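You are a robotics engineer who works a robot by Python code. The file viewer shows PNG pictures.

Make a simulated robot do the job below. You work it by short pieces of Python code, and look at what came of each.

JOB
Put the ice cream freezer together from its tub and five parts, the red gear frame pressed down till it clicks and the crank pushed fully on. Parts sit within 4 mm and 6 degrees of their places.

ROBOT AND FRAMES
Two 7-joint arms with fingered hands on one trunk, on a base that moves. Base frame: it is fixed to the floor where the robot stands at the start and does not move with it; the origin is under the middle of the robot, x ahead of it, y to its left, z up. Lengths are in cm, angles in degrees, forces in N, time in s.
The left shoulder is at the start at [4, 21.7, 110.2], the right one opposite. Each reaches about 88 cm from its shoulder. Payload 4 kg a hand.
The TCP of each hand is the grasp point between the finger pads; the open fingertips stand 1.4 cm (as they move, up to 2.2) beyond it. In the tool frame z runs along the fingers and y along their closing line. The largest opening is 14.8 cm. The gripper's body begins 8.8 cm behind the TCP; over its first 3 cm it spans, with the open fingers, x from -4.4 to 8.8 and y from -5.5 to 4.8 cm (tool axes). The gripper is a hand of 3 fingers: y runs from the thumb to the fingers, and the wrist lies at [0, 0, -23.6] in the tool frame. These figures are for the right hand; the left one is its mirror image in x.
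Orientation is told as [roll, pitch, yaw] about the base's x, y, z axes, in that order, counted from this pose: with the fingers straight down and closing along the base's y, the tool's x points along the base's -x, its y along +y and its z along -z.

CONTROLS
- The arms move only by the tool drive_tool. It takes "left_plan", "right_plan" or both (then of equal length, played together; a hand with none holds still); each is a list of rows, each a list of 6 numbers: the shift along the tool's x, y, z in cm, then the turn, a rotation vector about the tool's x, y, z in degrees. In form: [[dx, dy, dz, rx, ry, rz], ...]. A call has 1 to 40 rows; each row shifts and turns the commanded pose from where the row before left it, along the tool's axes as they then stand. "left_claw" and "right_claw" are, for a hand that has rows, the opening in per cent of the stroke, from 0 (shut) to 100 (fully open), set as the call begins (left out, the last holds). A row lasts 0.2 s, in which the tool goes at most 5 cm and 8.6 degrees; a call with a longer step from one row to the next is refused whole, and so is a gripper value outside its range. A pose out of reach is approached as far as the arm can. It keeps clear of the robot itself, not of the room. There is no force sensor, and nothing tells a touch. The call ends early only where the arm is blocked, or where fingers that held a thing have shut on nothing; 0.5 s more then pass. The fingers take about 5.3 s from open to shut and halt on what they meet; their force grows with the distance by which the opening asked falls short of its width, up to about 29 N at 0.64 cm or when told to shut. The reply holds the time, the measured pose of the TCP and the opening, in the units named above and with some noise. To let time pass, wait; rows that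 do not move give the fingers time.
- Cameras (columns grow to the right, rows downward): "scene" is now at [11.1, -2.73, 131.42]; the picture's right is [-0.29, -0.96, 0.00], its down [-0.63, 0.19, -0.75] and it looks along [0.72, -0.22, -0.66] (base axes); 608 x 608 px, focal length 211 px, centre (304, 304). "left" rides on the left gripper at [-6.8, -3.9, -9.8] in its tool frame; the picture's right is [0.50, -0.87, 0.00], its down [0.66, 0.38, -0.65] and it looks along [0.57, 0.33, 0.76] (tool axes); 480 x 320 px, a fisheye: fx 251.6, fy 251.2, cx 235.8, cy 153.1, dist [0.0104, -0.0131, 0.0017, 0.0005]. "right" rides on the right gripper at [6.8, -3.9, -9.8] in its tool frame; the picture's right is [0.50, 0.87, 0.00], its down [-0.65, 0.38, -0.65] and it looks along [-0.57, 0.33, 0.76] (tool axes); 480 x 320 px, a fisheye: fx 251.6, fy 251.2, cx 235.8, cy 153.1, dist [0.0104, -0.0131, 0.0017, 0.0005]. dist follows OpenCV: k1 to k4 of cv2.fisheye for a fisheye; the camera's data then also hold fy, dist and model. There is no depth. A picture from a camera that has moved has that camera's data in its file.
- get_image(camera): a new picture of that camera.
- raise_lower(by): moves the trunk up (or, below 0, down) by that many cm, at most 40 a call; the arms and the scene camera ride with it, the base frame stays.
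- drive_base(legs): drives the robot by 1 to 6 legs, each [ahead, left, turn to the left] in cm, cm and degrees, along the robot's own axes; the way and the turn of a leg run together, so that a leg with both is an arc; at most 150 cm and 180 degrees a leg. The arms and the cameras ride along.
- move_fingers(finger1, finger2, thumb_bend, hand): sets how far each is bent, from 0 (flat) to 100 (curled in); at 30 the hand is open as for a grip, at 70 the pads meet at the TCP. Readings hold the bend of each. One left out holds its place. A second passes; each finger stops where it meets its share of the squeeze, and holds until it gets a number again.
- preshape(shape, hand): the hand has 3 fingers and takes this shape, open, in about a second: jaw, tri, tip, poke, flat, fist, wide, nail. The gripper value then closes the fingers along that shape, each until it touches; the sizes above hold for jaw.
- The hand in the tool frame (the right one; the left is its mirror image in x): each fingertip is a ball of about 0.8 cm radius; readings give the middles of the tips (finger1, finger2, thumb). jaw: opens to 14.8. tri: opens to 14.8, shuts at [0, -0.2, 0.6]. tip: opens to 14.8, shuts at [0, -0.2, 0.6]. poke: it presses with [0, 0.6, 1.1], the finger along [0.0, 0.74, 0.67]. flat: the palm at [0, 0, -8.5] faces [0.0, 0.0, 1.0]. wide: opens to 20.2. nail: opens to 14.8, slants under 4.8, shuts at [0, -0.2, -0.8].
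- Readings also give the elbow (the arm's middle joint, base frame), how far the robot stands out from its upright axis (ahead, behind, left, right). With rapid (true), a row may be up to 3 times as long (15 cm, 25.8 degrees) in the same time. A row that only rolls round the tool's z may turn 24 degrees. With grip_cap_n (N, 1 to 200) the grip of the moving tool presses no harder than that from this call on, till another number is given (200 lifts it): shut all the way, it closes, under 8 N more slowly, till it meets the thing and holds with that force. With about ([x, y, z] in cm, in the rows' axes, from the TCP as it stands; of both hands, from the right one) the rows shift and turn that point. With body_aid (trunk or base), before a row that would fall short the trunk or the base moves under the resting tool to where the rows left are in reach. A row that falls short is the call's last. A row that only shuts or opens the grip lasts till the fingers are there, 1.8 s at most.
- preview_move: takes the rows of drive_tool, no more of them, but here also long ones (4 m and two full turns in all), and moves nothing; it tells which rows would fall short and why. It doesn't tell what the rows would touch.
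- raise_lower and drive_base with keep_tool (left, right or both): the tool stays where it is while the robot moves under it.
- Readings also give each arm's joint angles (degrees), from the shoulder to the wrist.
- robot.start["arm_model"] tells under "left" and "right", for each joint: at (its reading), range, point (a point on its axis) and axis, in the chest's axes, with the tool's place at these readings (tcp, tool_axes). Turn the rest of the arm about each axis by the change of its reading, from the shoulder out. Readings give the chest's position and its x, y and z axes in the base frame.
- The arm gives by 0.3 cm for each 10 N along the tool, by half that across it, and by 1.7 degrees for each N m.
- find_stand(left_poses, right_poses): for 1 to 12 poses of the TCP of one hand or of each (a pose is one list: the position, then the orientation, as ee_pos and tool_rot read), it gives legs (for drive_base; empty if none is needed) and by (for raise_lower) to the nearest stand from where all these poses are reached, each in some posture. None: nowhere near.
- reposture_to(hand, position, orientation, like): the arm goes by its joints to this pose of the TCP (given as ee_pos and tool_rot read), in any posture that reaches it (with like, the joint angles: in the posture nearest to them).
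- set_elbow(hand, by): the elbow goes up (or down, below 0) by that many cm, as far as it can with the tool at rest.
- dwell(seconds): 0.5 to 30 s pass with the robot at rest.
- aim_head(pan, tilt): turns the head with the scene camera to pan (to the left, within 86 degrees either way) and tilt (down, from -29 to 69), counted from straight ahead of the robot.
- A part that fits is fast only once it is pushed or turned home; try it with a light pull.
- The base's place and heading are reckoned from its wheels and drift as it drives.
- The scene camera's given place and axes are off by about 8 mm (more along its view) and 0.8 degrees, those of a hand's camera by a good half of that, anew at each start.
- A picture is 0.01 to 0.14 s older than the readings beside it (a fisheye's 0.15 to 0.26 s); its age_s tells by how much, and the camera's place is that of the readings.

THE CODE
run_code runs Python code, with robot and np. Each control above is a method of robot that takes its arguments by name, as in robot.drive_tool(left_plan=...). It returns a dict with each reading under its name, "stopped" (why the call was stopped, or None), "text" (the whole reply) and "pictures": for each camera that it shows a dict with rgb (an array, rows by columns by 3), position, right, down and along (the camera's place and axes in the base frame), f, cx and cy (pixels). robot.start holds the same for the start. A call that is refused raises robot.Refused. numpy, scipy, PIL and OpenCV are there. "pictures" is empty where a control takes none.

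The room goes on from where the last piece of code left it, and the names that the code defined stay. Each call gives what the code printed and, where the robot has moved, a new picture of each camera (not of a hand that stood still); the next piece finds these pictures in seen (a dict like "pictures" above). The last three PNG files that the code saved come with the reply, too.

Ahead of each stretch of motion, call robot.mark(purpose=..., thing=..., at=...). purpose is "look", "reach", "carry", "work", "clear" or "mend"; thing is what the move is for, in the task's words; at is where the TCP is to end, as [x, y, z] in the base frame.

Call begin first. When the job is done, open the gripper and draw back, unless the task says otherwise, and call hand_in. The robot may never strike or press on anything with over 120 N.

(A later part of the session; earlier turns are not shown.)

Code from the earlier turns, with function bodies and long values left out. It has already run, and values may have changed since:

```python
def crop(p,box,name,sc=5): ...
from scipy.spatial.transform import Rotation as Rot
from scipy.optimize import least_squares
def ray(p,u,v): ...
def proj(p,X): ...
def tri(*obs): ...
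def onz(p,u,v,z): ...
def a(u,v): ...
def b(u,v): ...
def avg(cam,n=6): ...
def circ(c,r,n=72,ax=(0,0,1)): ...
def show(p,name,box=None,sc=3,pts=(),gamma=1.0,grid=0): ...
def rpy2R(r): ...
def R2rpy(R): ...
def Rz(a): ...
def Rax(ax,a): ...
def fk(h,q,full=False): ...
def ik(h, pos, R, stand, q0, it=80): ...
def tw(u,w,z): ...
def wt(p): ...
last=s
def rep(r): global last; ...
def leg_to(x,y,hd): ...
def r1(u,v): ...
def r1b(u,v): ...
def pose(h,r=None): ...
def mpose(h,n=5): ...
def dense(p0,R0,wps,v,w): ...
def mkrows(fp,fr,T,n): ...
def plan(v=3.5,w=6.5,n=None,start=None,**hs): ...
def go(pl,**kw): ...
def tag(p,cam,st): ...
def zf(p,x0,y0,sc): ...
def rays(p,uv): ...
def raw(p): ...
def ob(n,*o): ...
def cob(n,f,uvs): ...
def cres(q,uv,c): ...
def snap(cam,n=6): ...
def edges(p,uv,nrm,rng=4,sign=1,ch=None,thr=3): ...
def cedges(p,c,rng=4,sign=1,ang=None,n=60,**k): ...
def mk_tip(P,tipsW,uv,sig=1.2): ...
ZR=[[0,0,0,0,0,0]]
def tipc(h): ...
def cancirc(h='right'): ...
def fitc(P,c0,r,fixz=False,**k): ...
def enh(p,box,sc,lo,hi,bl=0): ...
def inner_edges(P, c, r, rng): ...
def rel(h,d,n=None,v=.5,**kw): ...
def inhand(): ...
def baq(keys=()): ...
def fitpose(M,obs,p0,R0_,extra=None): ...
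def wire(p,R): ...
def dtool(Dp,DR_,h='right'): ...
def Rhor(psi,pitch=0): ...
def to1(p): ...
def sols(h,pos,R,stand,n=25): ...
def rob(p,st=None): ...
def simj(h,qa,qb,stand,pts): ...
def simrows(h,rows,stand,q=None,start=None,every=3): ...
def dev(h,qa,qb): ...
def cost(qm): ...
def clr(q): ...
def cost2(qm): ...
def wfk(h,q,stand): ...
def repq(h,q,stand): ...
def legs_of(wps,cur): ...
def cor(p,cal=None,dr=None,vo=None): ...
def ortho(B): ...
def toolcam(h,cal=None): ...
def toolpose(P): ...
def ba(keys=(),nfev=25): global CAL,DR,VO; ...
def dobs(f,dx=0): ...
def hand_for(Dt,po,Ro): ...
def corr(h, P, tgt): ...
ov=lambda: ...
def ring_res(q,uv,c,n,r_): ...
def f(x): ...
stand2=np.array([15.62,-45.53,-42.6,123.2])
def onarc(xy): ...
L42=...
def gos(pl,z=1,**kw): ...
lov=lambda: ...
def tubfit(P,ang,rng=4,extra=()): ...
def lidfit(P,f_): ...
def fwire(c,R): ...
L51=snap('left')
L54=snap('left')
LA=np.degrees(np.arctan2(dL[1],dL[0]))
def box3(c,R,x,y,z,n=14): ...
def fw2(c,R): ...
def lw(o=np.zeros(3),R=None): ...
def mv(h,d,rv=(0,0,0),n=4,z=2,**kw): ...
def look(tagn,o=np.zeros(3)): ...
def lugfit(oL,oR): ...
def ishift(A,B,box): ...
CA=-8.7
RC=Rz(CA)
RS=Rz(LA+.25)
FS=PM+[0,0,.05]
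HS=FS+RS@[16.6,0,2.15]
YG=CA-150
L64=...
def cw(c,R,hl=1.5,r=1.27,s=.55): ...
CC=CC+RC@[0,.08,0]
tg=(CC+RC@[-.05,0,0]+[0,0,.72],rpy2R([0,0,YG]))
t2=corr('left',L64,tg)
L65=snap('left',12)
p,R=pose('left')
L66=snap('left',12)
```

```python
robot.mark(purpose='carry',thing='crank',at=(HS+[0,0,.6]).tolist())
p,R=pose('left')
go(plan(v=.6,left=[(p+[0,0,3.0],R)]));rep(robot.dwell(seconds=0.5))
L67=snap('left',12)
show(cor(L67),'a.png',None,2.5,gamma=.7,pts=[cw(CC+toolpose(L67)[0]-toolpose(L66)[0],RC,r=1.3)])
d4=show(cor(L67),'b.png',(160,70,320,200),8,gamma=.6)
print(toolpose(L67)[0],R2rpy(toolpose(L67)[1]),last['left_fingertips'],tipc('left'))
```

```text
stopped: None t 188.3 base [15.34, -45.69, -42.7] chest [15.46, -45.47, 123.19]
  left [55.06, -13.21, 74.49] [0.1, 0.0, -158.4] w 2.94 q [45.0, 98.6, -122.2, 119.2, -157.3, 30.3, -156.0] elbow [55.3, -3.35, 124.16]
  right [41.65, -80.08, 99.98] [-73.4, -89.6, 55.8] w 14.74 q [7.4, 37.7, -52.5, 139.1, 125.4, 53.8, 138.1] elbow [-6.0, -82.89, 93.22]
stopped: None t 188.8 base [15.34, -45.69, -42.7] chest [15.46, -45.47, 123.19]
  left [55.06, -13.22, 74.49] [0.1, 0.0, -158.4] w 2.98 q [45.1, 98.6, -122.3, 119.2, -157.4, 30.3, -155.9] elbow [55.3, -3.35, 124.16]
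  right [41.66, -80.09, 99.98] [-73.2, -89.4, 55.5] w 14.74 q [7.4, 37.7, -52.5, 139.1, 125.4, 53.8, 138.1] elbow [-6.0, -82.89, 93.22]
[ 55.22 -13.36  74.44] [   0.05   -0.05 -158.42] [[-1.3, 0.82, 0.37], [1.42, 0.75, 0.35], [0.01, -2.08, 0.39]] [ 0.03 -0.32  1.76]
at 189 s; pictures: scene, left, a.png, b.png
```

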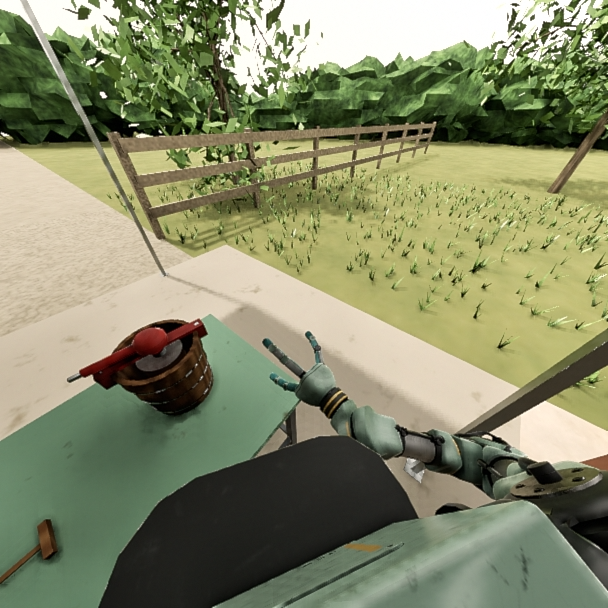

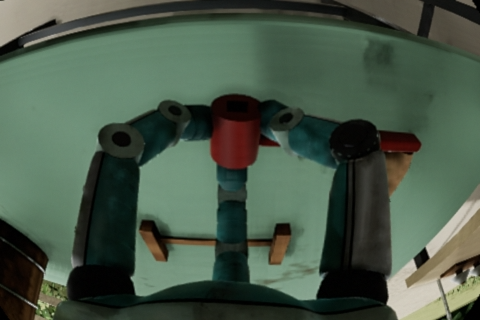

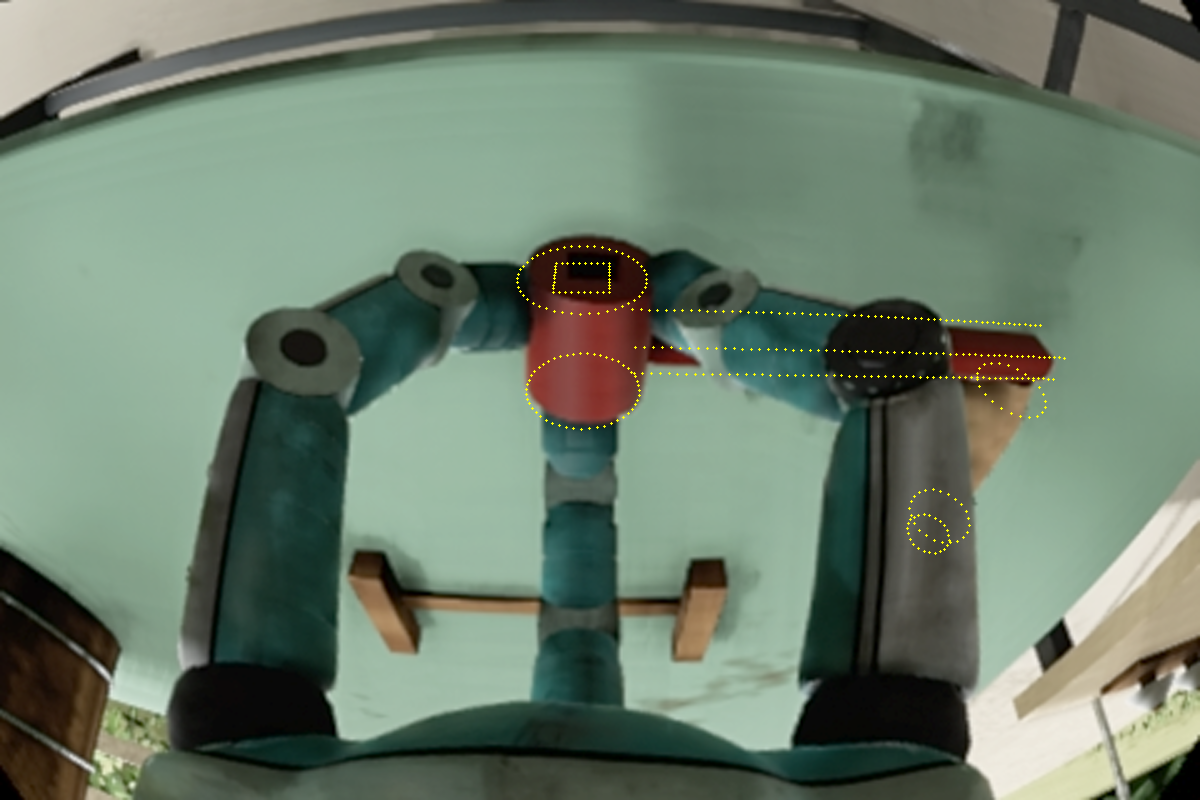

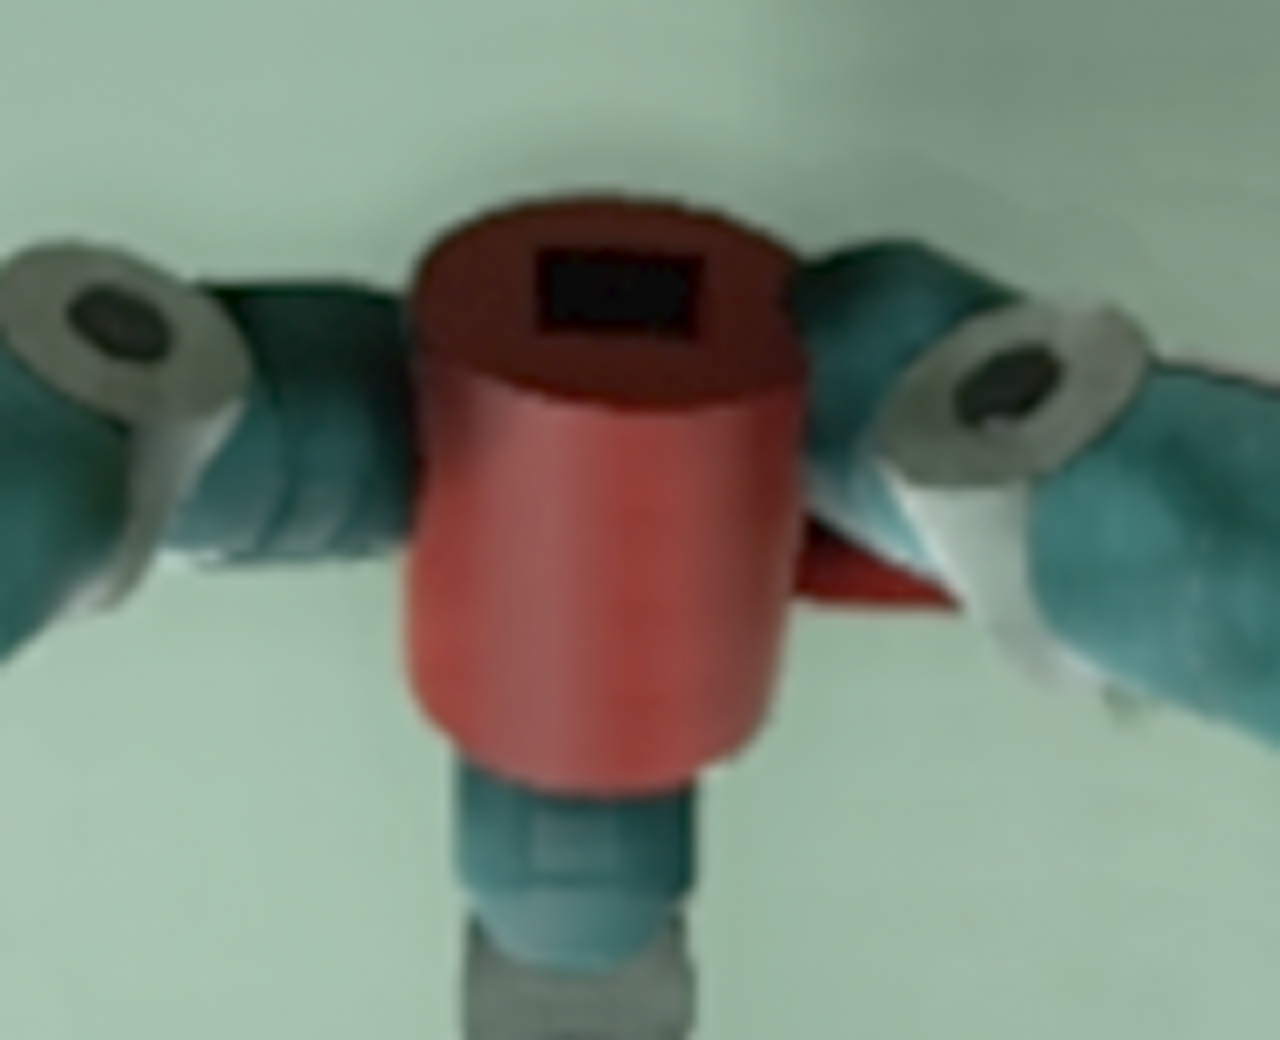

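```python
p,R=pose('left');YI=LA+.25-150
SA=FS+[0,0,2.15]
T=SA+RS@[22.5,0,.6]
wp=[(np.array([59,-15,83.]),rpy2R([0,0,-136])),(np.array([73,-25,94.5]),rpy2R([0,0,-100])),(SA+RS@[29,1,1],rpy2R([0,0,YI-4])),(T,rpy2R([0,0,YI+1.5]))]
pl=plan(v=3.0,w=6.5,left=wp);simrows('left',pl['left_plan'],stand2,every=2)
pv=robot.preview_move(**pl)['text'];print(pv[:200])
if pv.startswith('every row'):
    go(pl);rep(robot.dwell(seconds=0.6))
    L68=snap('left',14);S68=snap('scene',12);R68=snap('right')
    def shw(o=np.zeros(3),R=None):
        R=RS if R is None else R
        return np.concatenate([box3(SA+o,R,(15,17.5),(-.48,.48),(-.48,.48),10),circ(SA+o+R@[15,0,0],1.15,40,R[:,0]),fw2(SA+o-R@[0,0,2.15],R)])
    l68=show(cor(L68),'a.png',None,2.5,gamma=.7,pts=[shw()])
    d5=show(cor(L68),'b.png',(160,0,320,180),7,gamma=.6)
    s68=show(cor(S68),'c.png',(0,330,130,470),8,gamma=.7)
```

```text
1 [ 56. -14.  78.] [  44.  104. -116.  123. -147.   34. -161.] 0.0 [ 54.  -2. 126.]
3 [ 59. -15.  82.] [  43.  109. -104.  126. -132.   41. -165.] 0.0 [ 52.  -1. 129.]
5 [ 62. -17.  86.] [  44.  112.  -93.  127. -121.   51. -166.] 0.0 [ 51.  -1. 131.]
7 [ 66. -19.  90.] [  46.  110.  -81.  124. -115.   64. -164.] 0.0 [ 52.  -2. 130.]
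9 [ 70. -23.  93.] [  47.  104.  -70.  118. -114.   78. -160.] 0.0 [ 55.  -3. 128.]
11 [ 75. -26.  95.] [  48.   96.  -61.  110. -118.   92. -157.] 0.0 [ 58.  -5. 125.]
13 [ 80. -30.  97.] [  52.   85.  -54.   99. -128.  108. -159.] 0.0 [ 62.  -9. 121.]
15 [ 84. -35.  97.] [  60.   74.  -54.   88. -138.  119. -160.] 0.0 [ 65. -15. 118.]
17 [ 84. -40.  98.] [  64.   66.  -56.   84. -144.  123. -153.] 0.0 [ 67. -19. 117.]
19 [ 84. -44.  97.] [  65.   62.  -56.   84. -146.  125. -147.] 0.0 [ 68. -21. 117.]
every row is in reach
left fingertips at the last pose, as now bent (base frame): [[84.9, -45.1, 96.9], [84.1, -42.5, 96.9], [81.7, -44.6, 96.8]]
stopped: None t 194.0 base [15.34, -45.69, -42.7] chest [15.59, -45.48, 123.12]
  left [83.49, -44.05, 97.28] [0.3, 0.0, -74.6] w 3.0 q [68.2, 63.2, -61.1, 85.2, -142.6, 121.5, -144.9] elbow [67.49, -21.37, 117.43]
  right [41.67, -80.12, 99.96] [-71.6, -89.6, 54.0] w 14.74 q [7.3, 37.7, -52.5, 139.2, 125.3, 53.8, 138.0] elbow [-5.84, -83.13, 93.22]
stopped: None t 194.6 base [15.34, -45.69, -42.7] chest [15.6, -45.48, 123.12]
  left [83.49, -44.05, 97.3] [0.3, 0.0, -74.5] w 2.99 q [68.2, 63.2, -61.1, 85.2, -142.6, 121.5, -144.9] elbow [67.49, -21.06, 117.56]
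  right [41.67, -80.12, 99.96] [-71.8, -89.5, 54.3] w 14.74 q [7.3, 37.7, -52.5, 139.2, 125.3, 53.8, 138.0] elbow [-5.84, -83.13, 93.22]
at 195 s; pictures: scene, left, a.png, b.png, c.png
```

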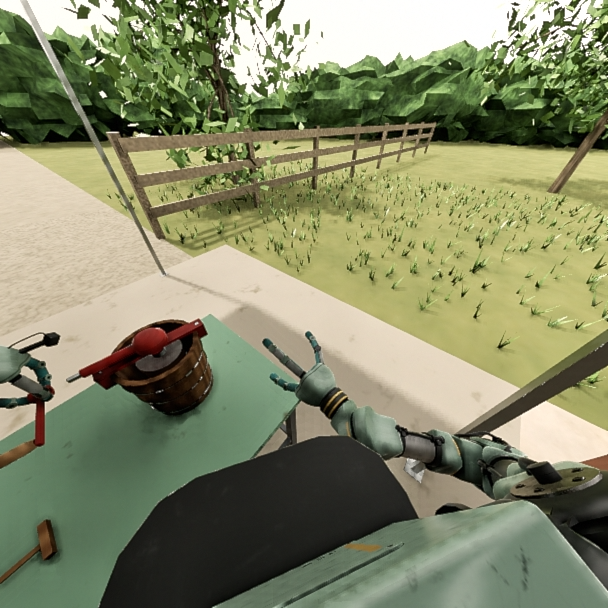

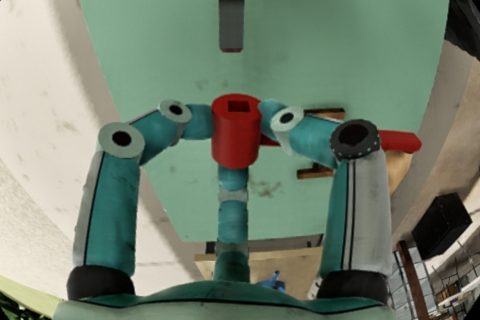

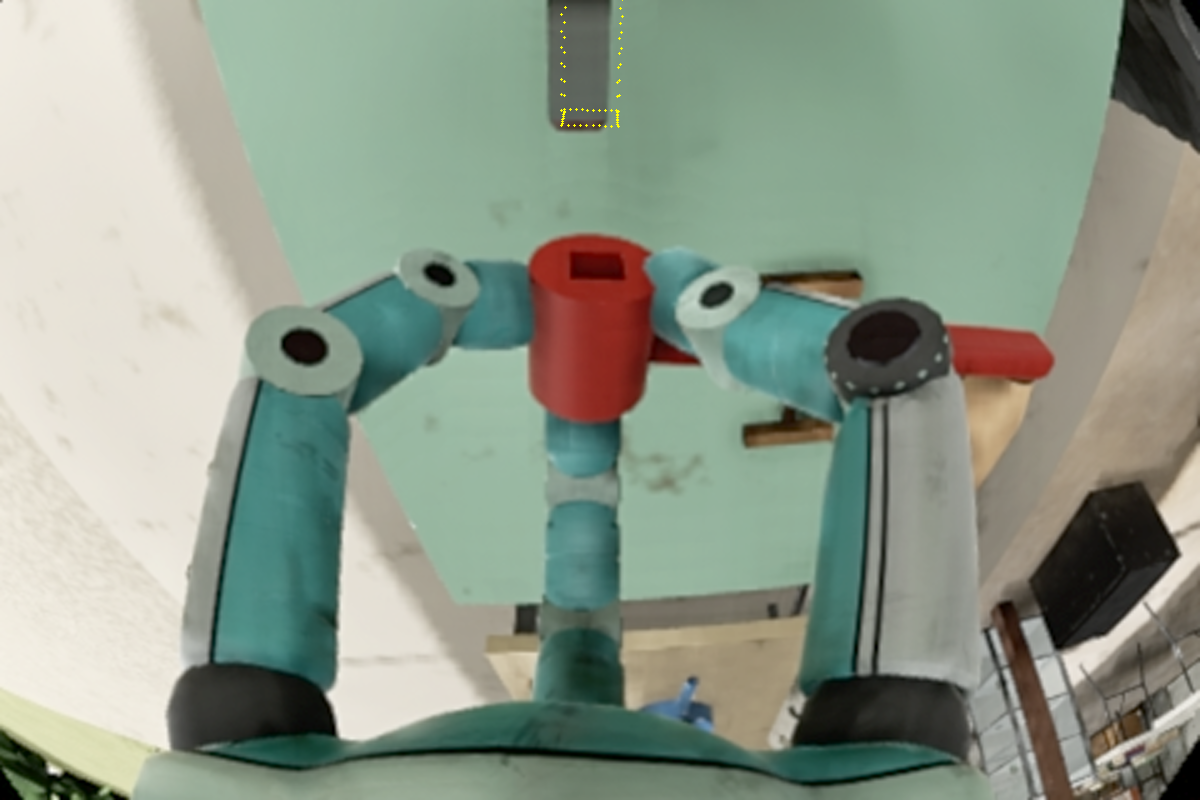

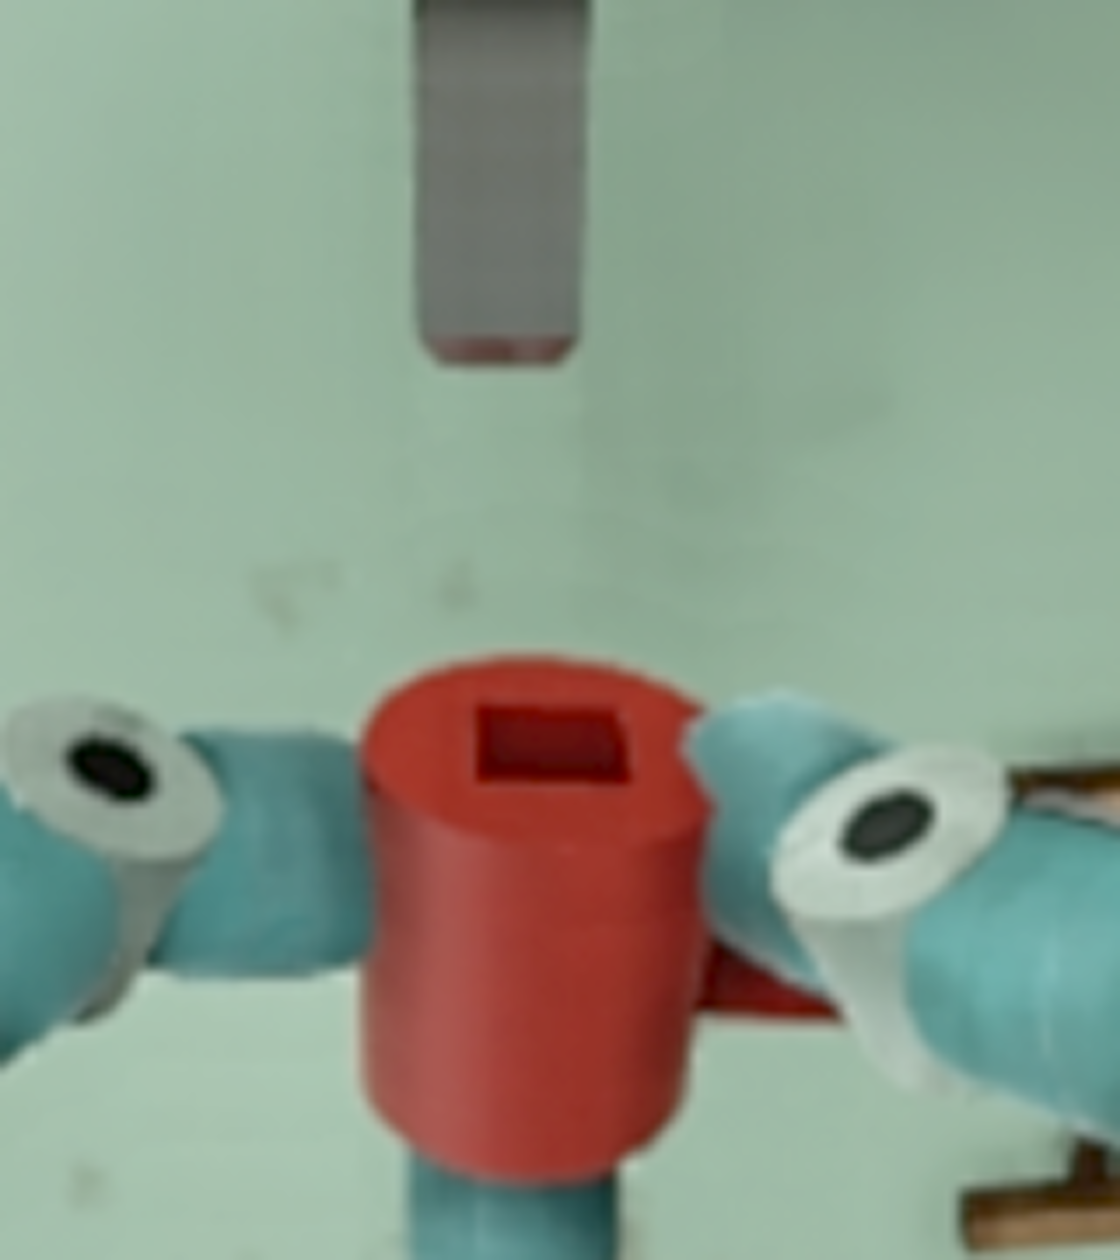

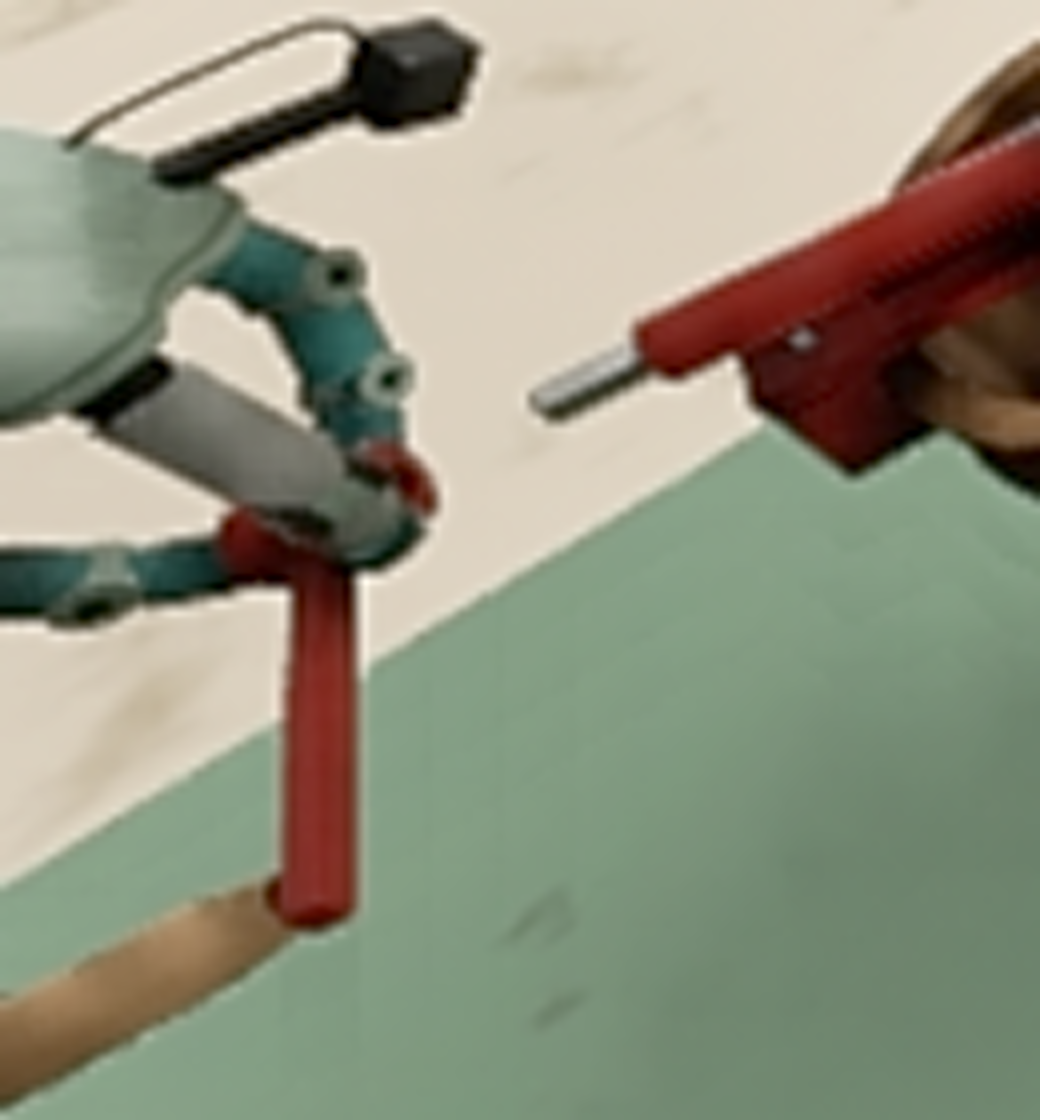

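```python
from scipy.spatial import ConvexHull
from scipy.ndimage import map_coordinates
def cparts(m):
    r,hl,ax0,ax1,ah,al,hr=m
    t=np.linspace(0,2*np.pi,73)[:-1]
    hubp=np.concatenate([np.c_[0*t+x,r*np.cos(t),r*np.sin(t)] for x in (-hl,hl)])
    b=.17;s=np.array([[np.cos(a)*np.cos(e),np.sin(a)*np.cos(e),np.sin(e)] for a in np.arange(8)*np.pi/4 for e in np.arange(-2,3)*np.pi/4])*b
    armp=np.concatenate([s+[x,y,z] for x in (ax0+b,ax1-b) for y in (0,al-b) for z in (-ah+b,ah-b)])
    t=t[::3];hp=np.concatenate([np.c_[0*t+x,11.5+rr*np.cos(t),rr*np.sin(t)] for x,rr in ((ax1,.75),(1.3,hr),(6.9,hr),(7.87,.78))])
    return [hubp,armp,hp]
def hull(q,X):
    D=X-q['position'];a=D.mean(0);a/=np.linalg.norm(a);e1=np.cross(a,q['down']);e1/=np.linalg.norm(e1);B=np.c_[e1,np.cross(a,e1),a]
    U=D@B;U=U[:,:2]/U[:,2:];return B,U,ConvexHull(U)
def sdist(q,X,uv):
    B,U,H=hull(q,X);d=rays(q,uv)@B;N=H.equations/np.linalg.norm(H.equations,axis=1)[:,None]
    return (d@N.T).max(1)*q['f']
def outline(q,X,step=1.5):
    B,U,H=hull(q,X);V=U[H.vertices];V=np.vstack([V,V[:1]]);s=np.r_[0,np.cumsum(np.linalg.norm(np.diff(V,axis=0),axis=1))]
    f=lambda ss:proj(q,q['position']+np.c_[np.interp(ss%s[-1],s,V[:,0]),np.interp(ss%s[-1],s,V[:,1]),np.ones(len(ss))]@B.T)
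    ss=np.arange(0,s[-1],step/q['f']);uv=f(ss);tg=f(ss+.002)-f(ss-.002);nr=np.c_[tg[:,1],-tg[:,0]];nr/=np.linalg.norm(nr,axis=1)[:,None]
    if (sdist(q,X,uv+nr)).mean()<0: nr=-nr
    return uv,nr
def isbg(c): return (c[...,1]>.82*c[...,0])&(c[...,0]>.66*c[...,1])&(c[...,1]>45)&(c[...,2]<.93*c[...,1])&(c[...,2]>.72*c[...,1])
def findedges(q,X,wood=False,rng=4):
    uv,nr=outline(q,X);im=np.asarray(q['rgb']).astype(float);t=np.arange(-rng,rng+.01,.1);out=[]
    for u,n in zip(uv,nr):
        P=u+t[:,None]*n
        if P.min()<0 or P[:,0].max()>im.shape[1]-1 or P[:,1].max()>im.shape[0]-1: continue
        c=np.stack([map_coordinates(im[...,k],[P[:,1],P[:,0]],order=1) for k in range(3)],1)
        fg=(c[0,0]>1.15*c[0,1]) and (c[0,0]<1.9*c[0,1]) if wood else c[0,0]>2*c[0,1]
        if not(fg and isbg(c[-1])): continue
        g=c[:,2] if wood else c[:,1];dg=np.convolve(np.gradient(g),np.ones(9)/9,'same');i=dg.argmax()
        if i<12 or i>len(t)-13: continue
        a,b=g[max(0,i-18)],g[min(len(t)-1,i+18)]
        if b-a<25 or not isbg(c[min(len(t)-1,i+18)]): continue
        sl=slice(max(0,i-18),i+19);j=np.abs(g[sl]-(a+b)/2).argmin();out.append(u+t[sl][j]*n)
    return np.array(out).reshape(-1,2)
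def cshow(q,c,R,m,name,box,sc,E=None):
    pts=[q['position']+rays(q,outline(q,X@R.T+c)[0]) for X in cparts(m)]
    pts=[np.concatenate(pts+[box3(c,R,(-m[1],-m[1]),(-.52,.52),(-.52,.52),10),circ(c+R@[-m[1],0,0],m[0],50,R[:,0])])]
    if E is not None: pts.append(q['position']+rays(q,np.concatenate(E)))
    return show(q,name,box,sc,gamma=.65,pts=pts)
# calibrate the model on the untouched crank
m0=np.array([1.3,1.5,-.3,.4,.62,12.15,1.1]);V=[cor(P) for P in (L51,L54,L42,L64,L65)]
x=np.r_[m0,CC,CA,0,np.zeros(3*len(V))]
def unp(x,i): return x[7:10]+x[12+3*i:15+3*i],Rz(x[10])@Rot.from_rotvec([np.radians(x[11]),0,0]).as_matrix()
for it in range(2):
    E=[[findedges(q,X@unp(x,i)[1].T+unp(x,i)[0],k==2) for k,X in enumerate(cparts(x[:7]))] for i,q in enumerate(V)]
    def f(x):
        Ps=cparts(x[:7]);o=[x[12:]/.12*.6,(x[:7]-m0)/.2*.3]
        for i,q in enumerate(V):
            c,R=unp(x,i);o+=[sdist(q,X@R.T+c,e) for X,e in zip(Ps,E[i]) if len(e)]
        return np.concatenate(o)
    so=least_squares(f,x,loss='cauchy',f_scale=.4,diff_step=None);x=so.x
print(x[:7],x[7:12],x[12:].reshape(-1,3),np.median(abs(so.fun)),[[len(e) for e in EE] for EE in E]);MC=x[:7].copy();XC=x.copy()
cshow(V[4],*unp(x,4),MC,'a.png',(180,70,440,200),5,E[4]);cshow(V[3],*unp(x,3),MC,'b.png',(180,50,440,200),5,E[3])
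```

```text
[ 1.28  1.51 -0.29  0.51  0.6  12.42  1.11] [ 55.27 -13.28  70.94  -8.51   0.03] [[-0.01 -0.03  0.03]
 [-0.08  0.05  0.13]
 [-0.01 -0.03 -0.  ]
 [ 0.06  0.11 -0.11]
 [ 0.01 -0.02 -0.03]] 0.18023035432376056 [[42, 68, 22], [25, 88, 12], [41, 61, 29], [68, 42, 20], [48, 41, 16]]
at 195 s; pictures: a.png, b.png
```

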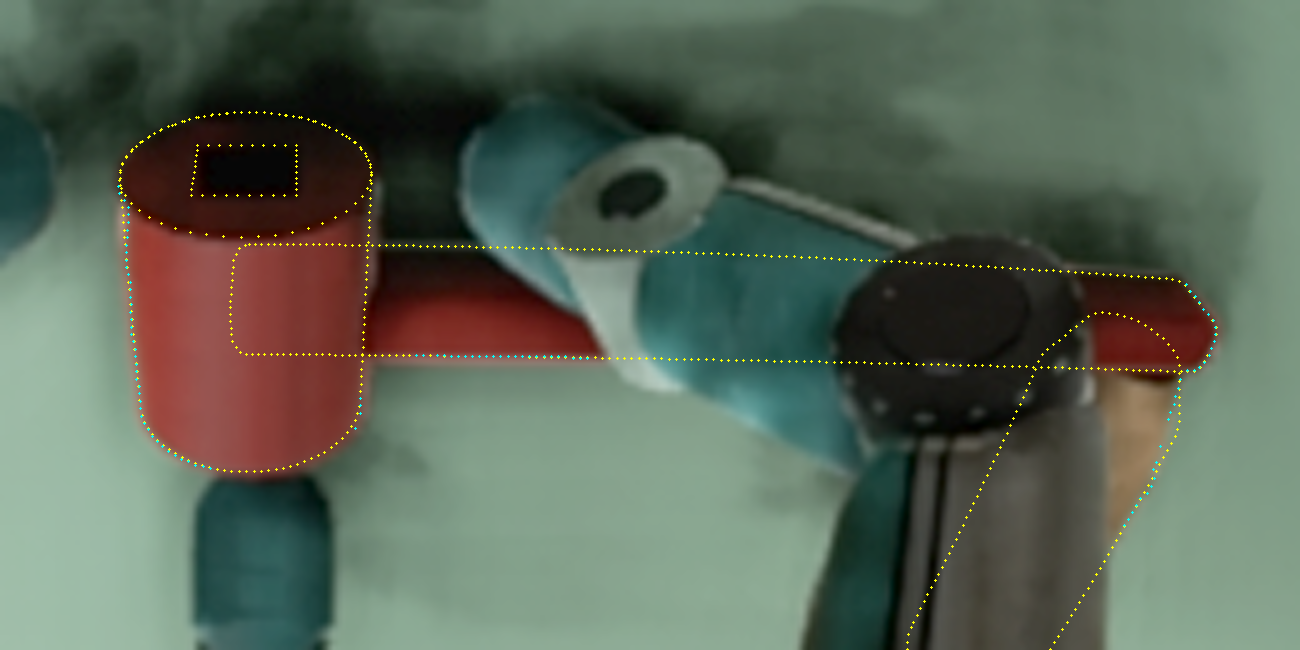

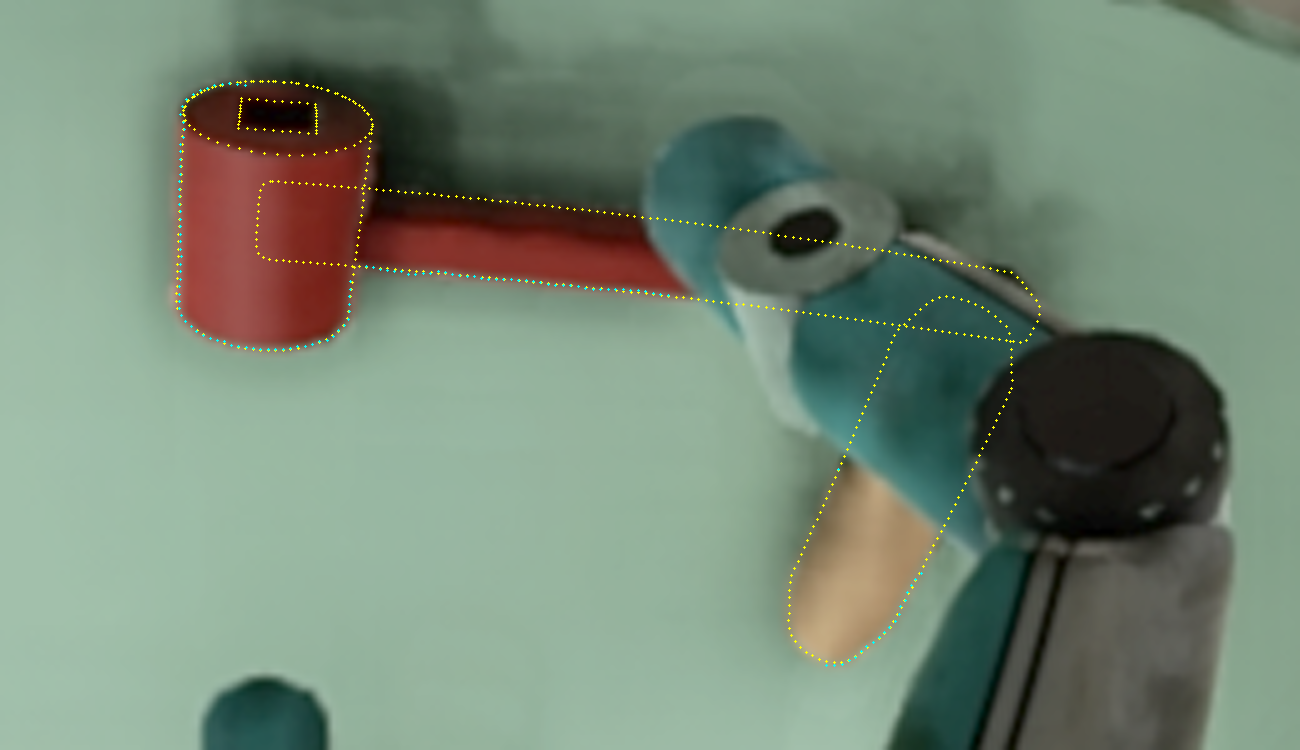

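```python
def sparts(s=.5,tr=1.15,L=17.5):
    t=np.linspace(0,2*np.pi,49)[:-1]
    return [np.array([[x,a*w,b*w] for x,w in ((14.5,s),(L-.2,s),(L,s-.15)) for a in (-1,1) for b in (-1,1)]),np.concatenate([np.c_[0*t+x,tr*np.cos(t),tr*np.sin(t)] for x in (3,15)])]
def greyedges(q,X,rng=6):
    uv,nr=outline(q,X);im=np.asarray(q['rgb']).astype(float);t=np.arange(-rng,rng+.01,.1);out=[]
    for u,n in zip(uv,nr):
        P=u+t[:,None]*n
        if P.min()<0 or P[:,0].max()>im.shape[1]-1 or P[:,1].max()>im.shape[0]-1: continue
        c=np.stack([map_coordinates(im[...,k],[P[:,1],P[:,0]],order=1) for k in range(3)],1)
        g=c[:,1]-c[:,0]
        if not(-45<g[0]<8 and g[-1]>15 and isbg(c[-1])): continue
        if c[-1,1]-c[0,1]>35: g=c[:,1]
        dg=np.convolve(np.gradient(g),np.ones(9)/9,'same');i=dg.argmax()
        if i<12 or i>len(t)-13: continue
        a,b=g[max(0,i-18)],g[min(len(t)-1,i+18)];sl=slice(max(0,i-18),i+19);j=np.abs(g[sl]-(a+b)/2).argmin();out.append(u+t[sl][j]*n)
    return np.array(out).reshape(-1,2)
def jfit(L,S,x0,sock=None,its=3,hubprior=None):
    qL,qS=cor(L),cor(S);x=np.array(x0,float)
    def U(x):
        return SA+RS@x[:3],RS@Rot.from_rotvec(np.radians(x[3:6])).as_matrix(),SA+RS@(x[6:9]+[16,0,0])-RS@Rz(x[9])@[16,0,0],RS@Rz(x[9]),RS@x[10:13]
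    for it in range(its):
        c,R,cs,Rs,o=U(x);CP=cparts(MC);SP=sparts(*x[13:16]);rg=6 if it==0 else 4
        EL=[findedges(qL,X@R.T+c,k==2,rg) for k,X in enumerate(CP)]+[greyedges(qL,SP[0]@Rs.T+cs,rg),findedges(qL,SP[1]@Rs.T+cs,False,rg)]
        ES=[findedges(qS,X@R.T+c+o,k==2,3) for k,X in enumerate(CP)]+[np.zeros((0,2)),findedges(qS,SP[1]@Rs.T+cs+o,False,3)]
        def f(x):
            c,R,cs,Rs,o=U(x);W=[X@R.T+c for X in CP]+[X@Rs.T+cs for X in sparts(*x[13:16])]
            r=[sdist(qL,X,e) for X,e in zip(W,EL) if len(e)]+[sdist(qS,X+o,e)*1.5 for X,e in zip(W,ES) if len(e)]
            if sock: r+=[2*(proj(qL,c+R@[-MC[1],a*.5,b*.5])[0]-ob_[1:]) for (a,b),ob_ in zip(((-1,-1),(1,-1),(-1,1),(1,1)),sock)]
            r=np.concatenate(r);r=np.sign(r)*.4*np.sqrt(np.log1p((r/.4)**2))
            return np.r_[r,x[6:9]/.2*.6,x[9]/.3*.6,x[10:13]/.2*.6,(x[13:16]-[.5,1.15,17.5])/[.02,.05,.1]*.6]
        so=least_squares(f,x);x=so.x
    sd=np.sqrt(np.diag(np.linalg.inv(so.jac.T@so.jac)))*.5
    c,R,cs,Rs,o=U(x);print('x',x.round(2),'\nsd',sd.round(2),[len(e) for e in EL],[len(e) for e in ES])
    print('socket mouth in shaft frame',(Rs.T@(c+R@[-MC[1],0,0]-cs)).round(2),'hub',(Rs.T@(c-cs)).round(2),'rot',Rot.from_matrix(Rs.T@R).as_rotvec(degrees=True).round(2))
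    pt,Rt=toolpose(L);print('hub - tcp',(RS.T@(c-pt)).round(2),'in tool',(Rt.T@(c-pt)).round(2))
    for q,E_,oo,nm,box,sc in ((qL,EL,0,'a.png',(170,0,440,200),5),(qS,ES,o,'b.png',(0,345,130,470),9)):
        W=[X@R.T+c+oo for X in CP]+[X@Rs.T+cs+oo for X in sparts(*x[13:16])]
        pts=[q['position']+rays(q,outline(q,X)[0]) for X in W]+[box3(c+oo,R,(-MC[1],-MC[1]),(-.5,.5),(-.5,.5),10),circ(c+oo+R@[-MC[1],0,0],MC[0],50,R[:,0])]
        show(q,nm,box,sc,gamma=.7,pts=[np.concatenate(pts),q['position']+rays(q,np.concatenate(E_))])
    return x,(c,R,cs,Rs)
x68,G68=jfit(L68,S68,[22.3,.3,0,-3,0,-1,0,-.2,0,0,0,0,0,.5,1.15,17.5],sock=[d5(476,705),d5(620,710),d5(474,781),d5(632,785)])
```

```text
x [21.85  0.1   0.45 -3.92  0.92 -3.51  0.05 -0.2   0.14 -0.    0.16  0.35 -0.23  0.5   1.13 17.55] 
sd [0.01 0.01 0.02 0.13 0.38 0.09 0.07 0.   0.07 0.18 0.07 0.11 0.11 0.   0.03 0.07] [75, 56, 1, 83, 0] [8, 33, 15, 0, 18]
socket mouth in shaft frame [20.29  0.4   0.33] hub [21.8   0.31  0.31] rot [-3.92  0.92 -3.5 ]
hub - tcp [-0.35  0.27 -0.31] in tool [-0.16 -0.41  0.31]
at 195 s; pictures: a.png, b.png
```

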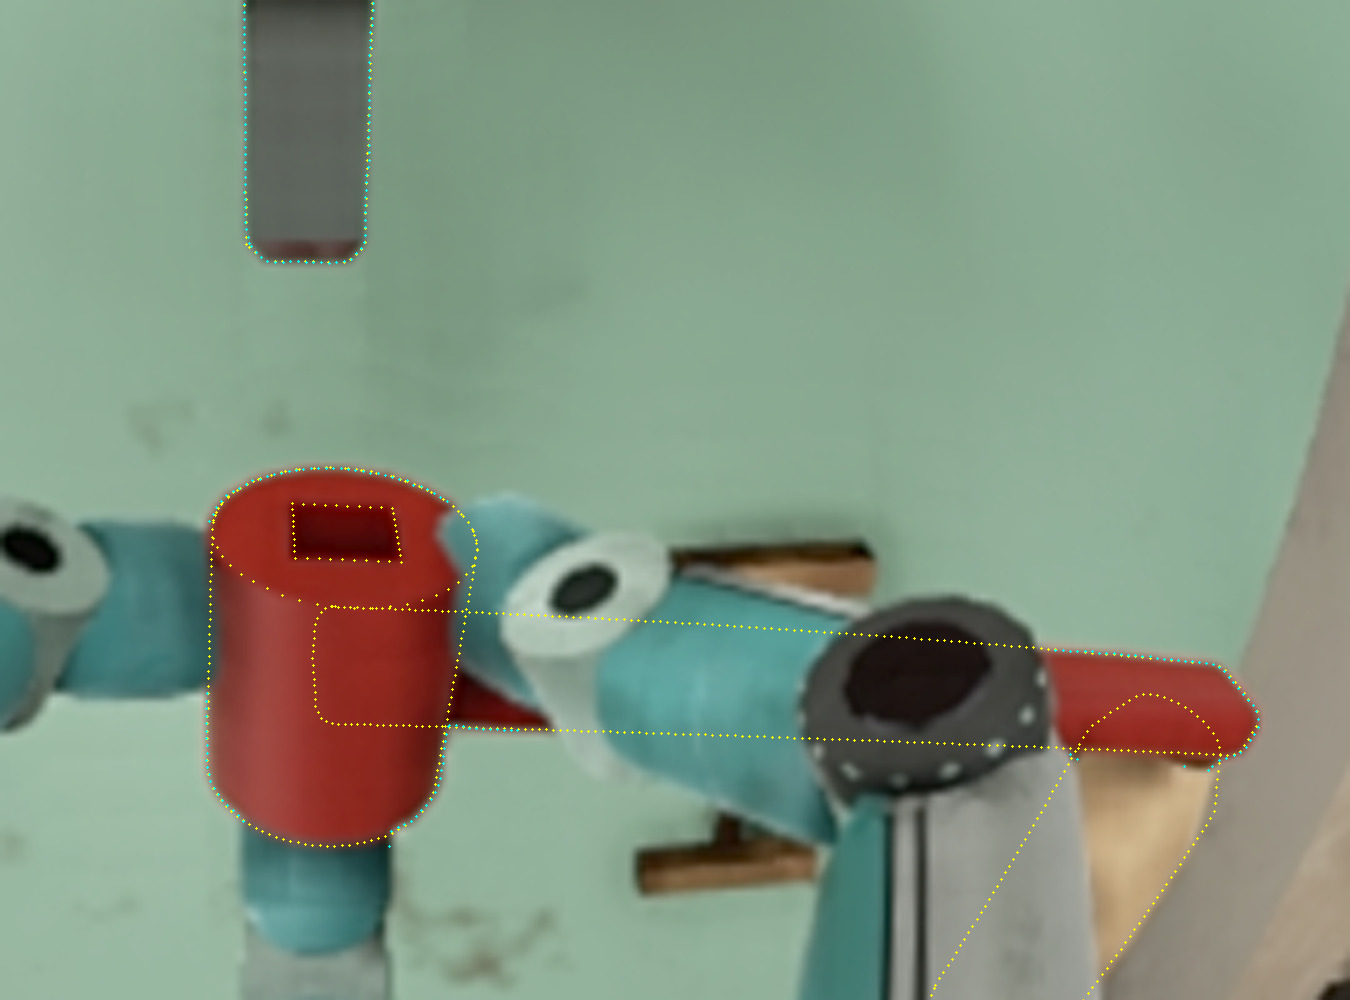

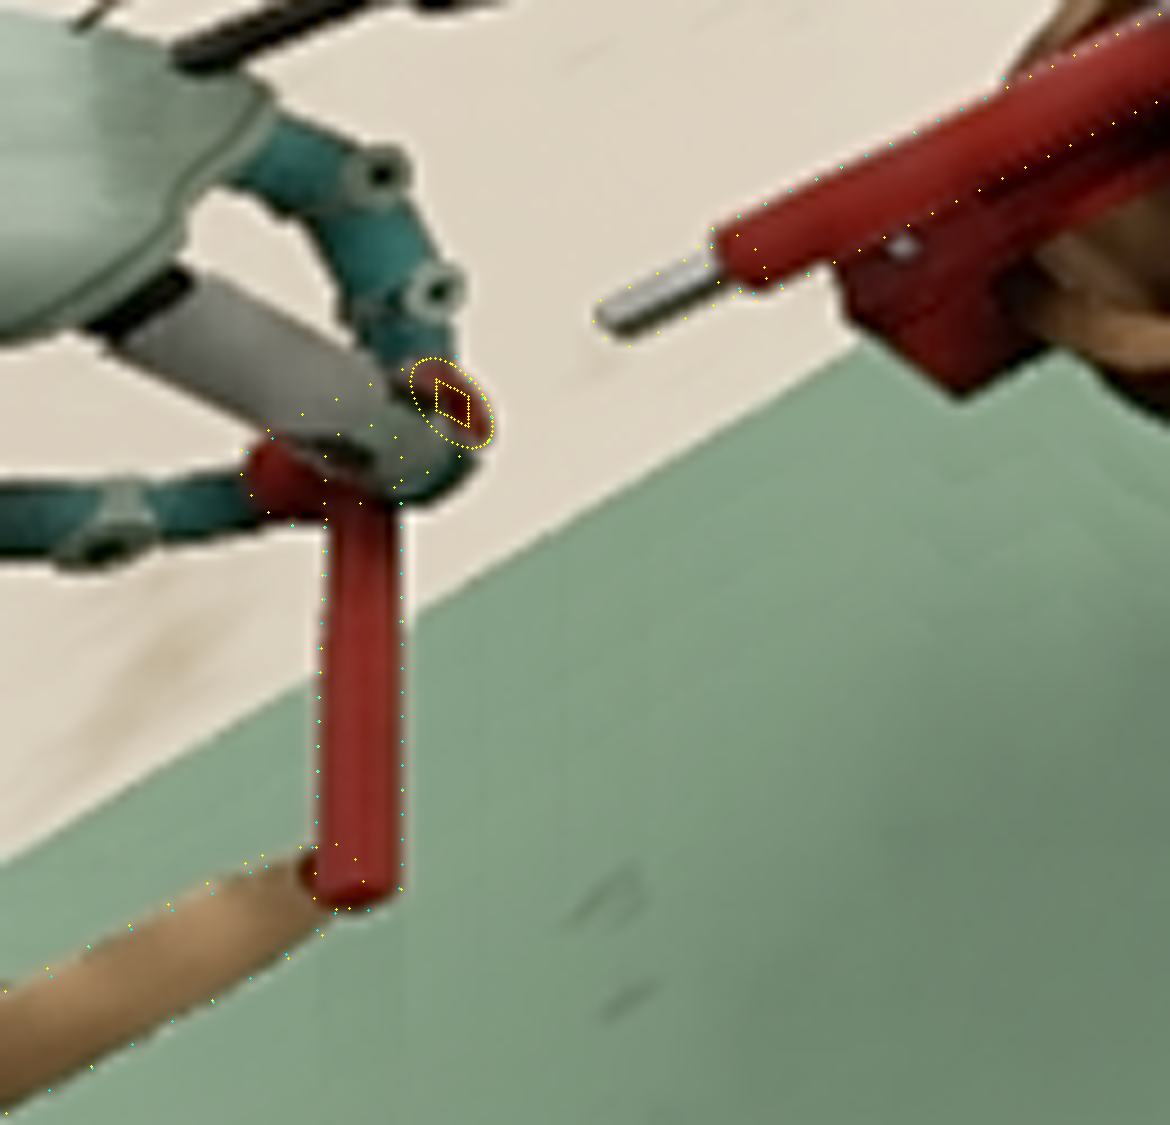

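```python
def cmove(G,xm,frac=1.,dy=0,dz=0):
    c,R,cs,Rs=G;m=c+R@[-MC[1],0,0];dR=Rot.from_rotvec(Rot.from_matrix(Rs@R.T).as_rotvec()*frac).as_matrix()
    return m,cs+Rs@[xm,dy,dz],dR
def ctarget(L,G,xm,**k):
    m,mt,dR=cmove(G,xm,**k);pt,Rt=toolpose(L);p,R=pose('left')
    return p+(mt+dR@(pt-m))-pt,dR@R
t1=ctarget(L68,G68,19.0);t2=ctarget(L68,G68,18.3);print(t2[0],R2rpy(t2[1]))
go(plan(n=5,left=[t1,t2]));rep(robot.dwell(seconds=0.6))
L69=snap('left',14);S69=snap('scene',12)
def carry(x,L0,G,L1):
    p0,R0_=toolpose(L0);p1,R1=toolpose(L1);c=p1+R1@R0_.T@(G[0]-p0);R=R1@R0_.T@G[1];x=x.copy();x[:3]=RS.T@(c-SA);x[3:6]=Rot.from_matrix(RS.T@R).as_rotvec(degrees=True);return x
x69,G69=jfit(L69,S69,carry(x68,L68,G68,L69))
d6=show(cor(L69),'c.png',(160,0,320,180),7,gamma=.6)
```

```text
[ 83.25 -46.03  96.98] [ -2.49   2.9  -71.07]
stopped: None t 196.2 base [15.34, -45.69, -42.7] chest [15.61, -45.56, 123.02]
  left [83.63, -46.03, 96.88] [-2.7, 3.2, -70.8] w 2.98 q [73.5, 58.8, -67.6, 78.6, -141.1, 123.8, -143.6] elbow [68.41, -24.32, 117.8]
  right [41.67, -80.12, 99.97] [-71.1, -89.5, 53.4] w 14.74 q [7.4, 37.7, -52.5, 139.4, 125.5, 54.1, 137.7] elbow [-6.11, -82.96, 93.08]
stopped: None t 196.8 base [15.34, -45.69, -42.7] chest [15.6, -45.56, 123.03]
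  left [83.62, -46.07, 96.89] [-2.6, 3.0, -70.9] w 2.98 q [73.5, 58.8, -67.6, 78.6, -141.1, 123.8, -143.5] elbow [68.41, -24.32, 117.8]
  right [41.67, -80.12, 99.97] [-72.4, -89.5, 54.7] w 14.74 q [7.4, 37.7, -52.5, 139.4, 125.5, 54.1, 137.7] elbow [-6.11, -82.96, 93.08]
x [19.94 -0.25  0.14  0.12  1.51 -0.18  0.04 -0.06  0.1   0.37  0.05  0.21 -0.23  0.47  1.16 17.61] 
sd [0.02 0.01 0.03 0.15 0.72 0.1  0.02 0.01 0.07 0.11 0.06 0.11 0.11 0.   0.01 0.03] [75, 56, 1, 64, 89] [5, 29, 23, 0, 19]
socket mouth in shaft frame [18.38 -0.2   0.08] hub [19.89 -0.21  0.04] rot [ 0.12  1.51 -0.55]
hub - tcp [-0.4   0.28 -0.26] in tool [-0.18 -0.44  0.27]
at 197 s; pictures: scene, left, a.png, b.png, c.png
```

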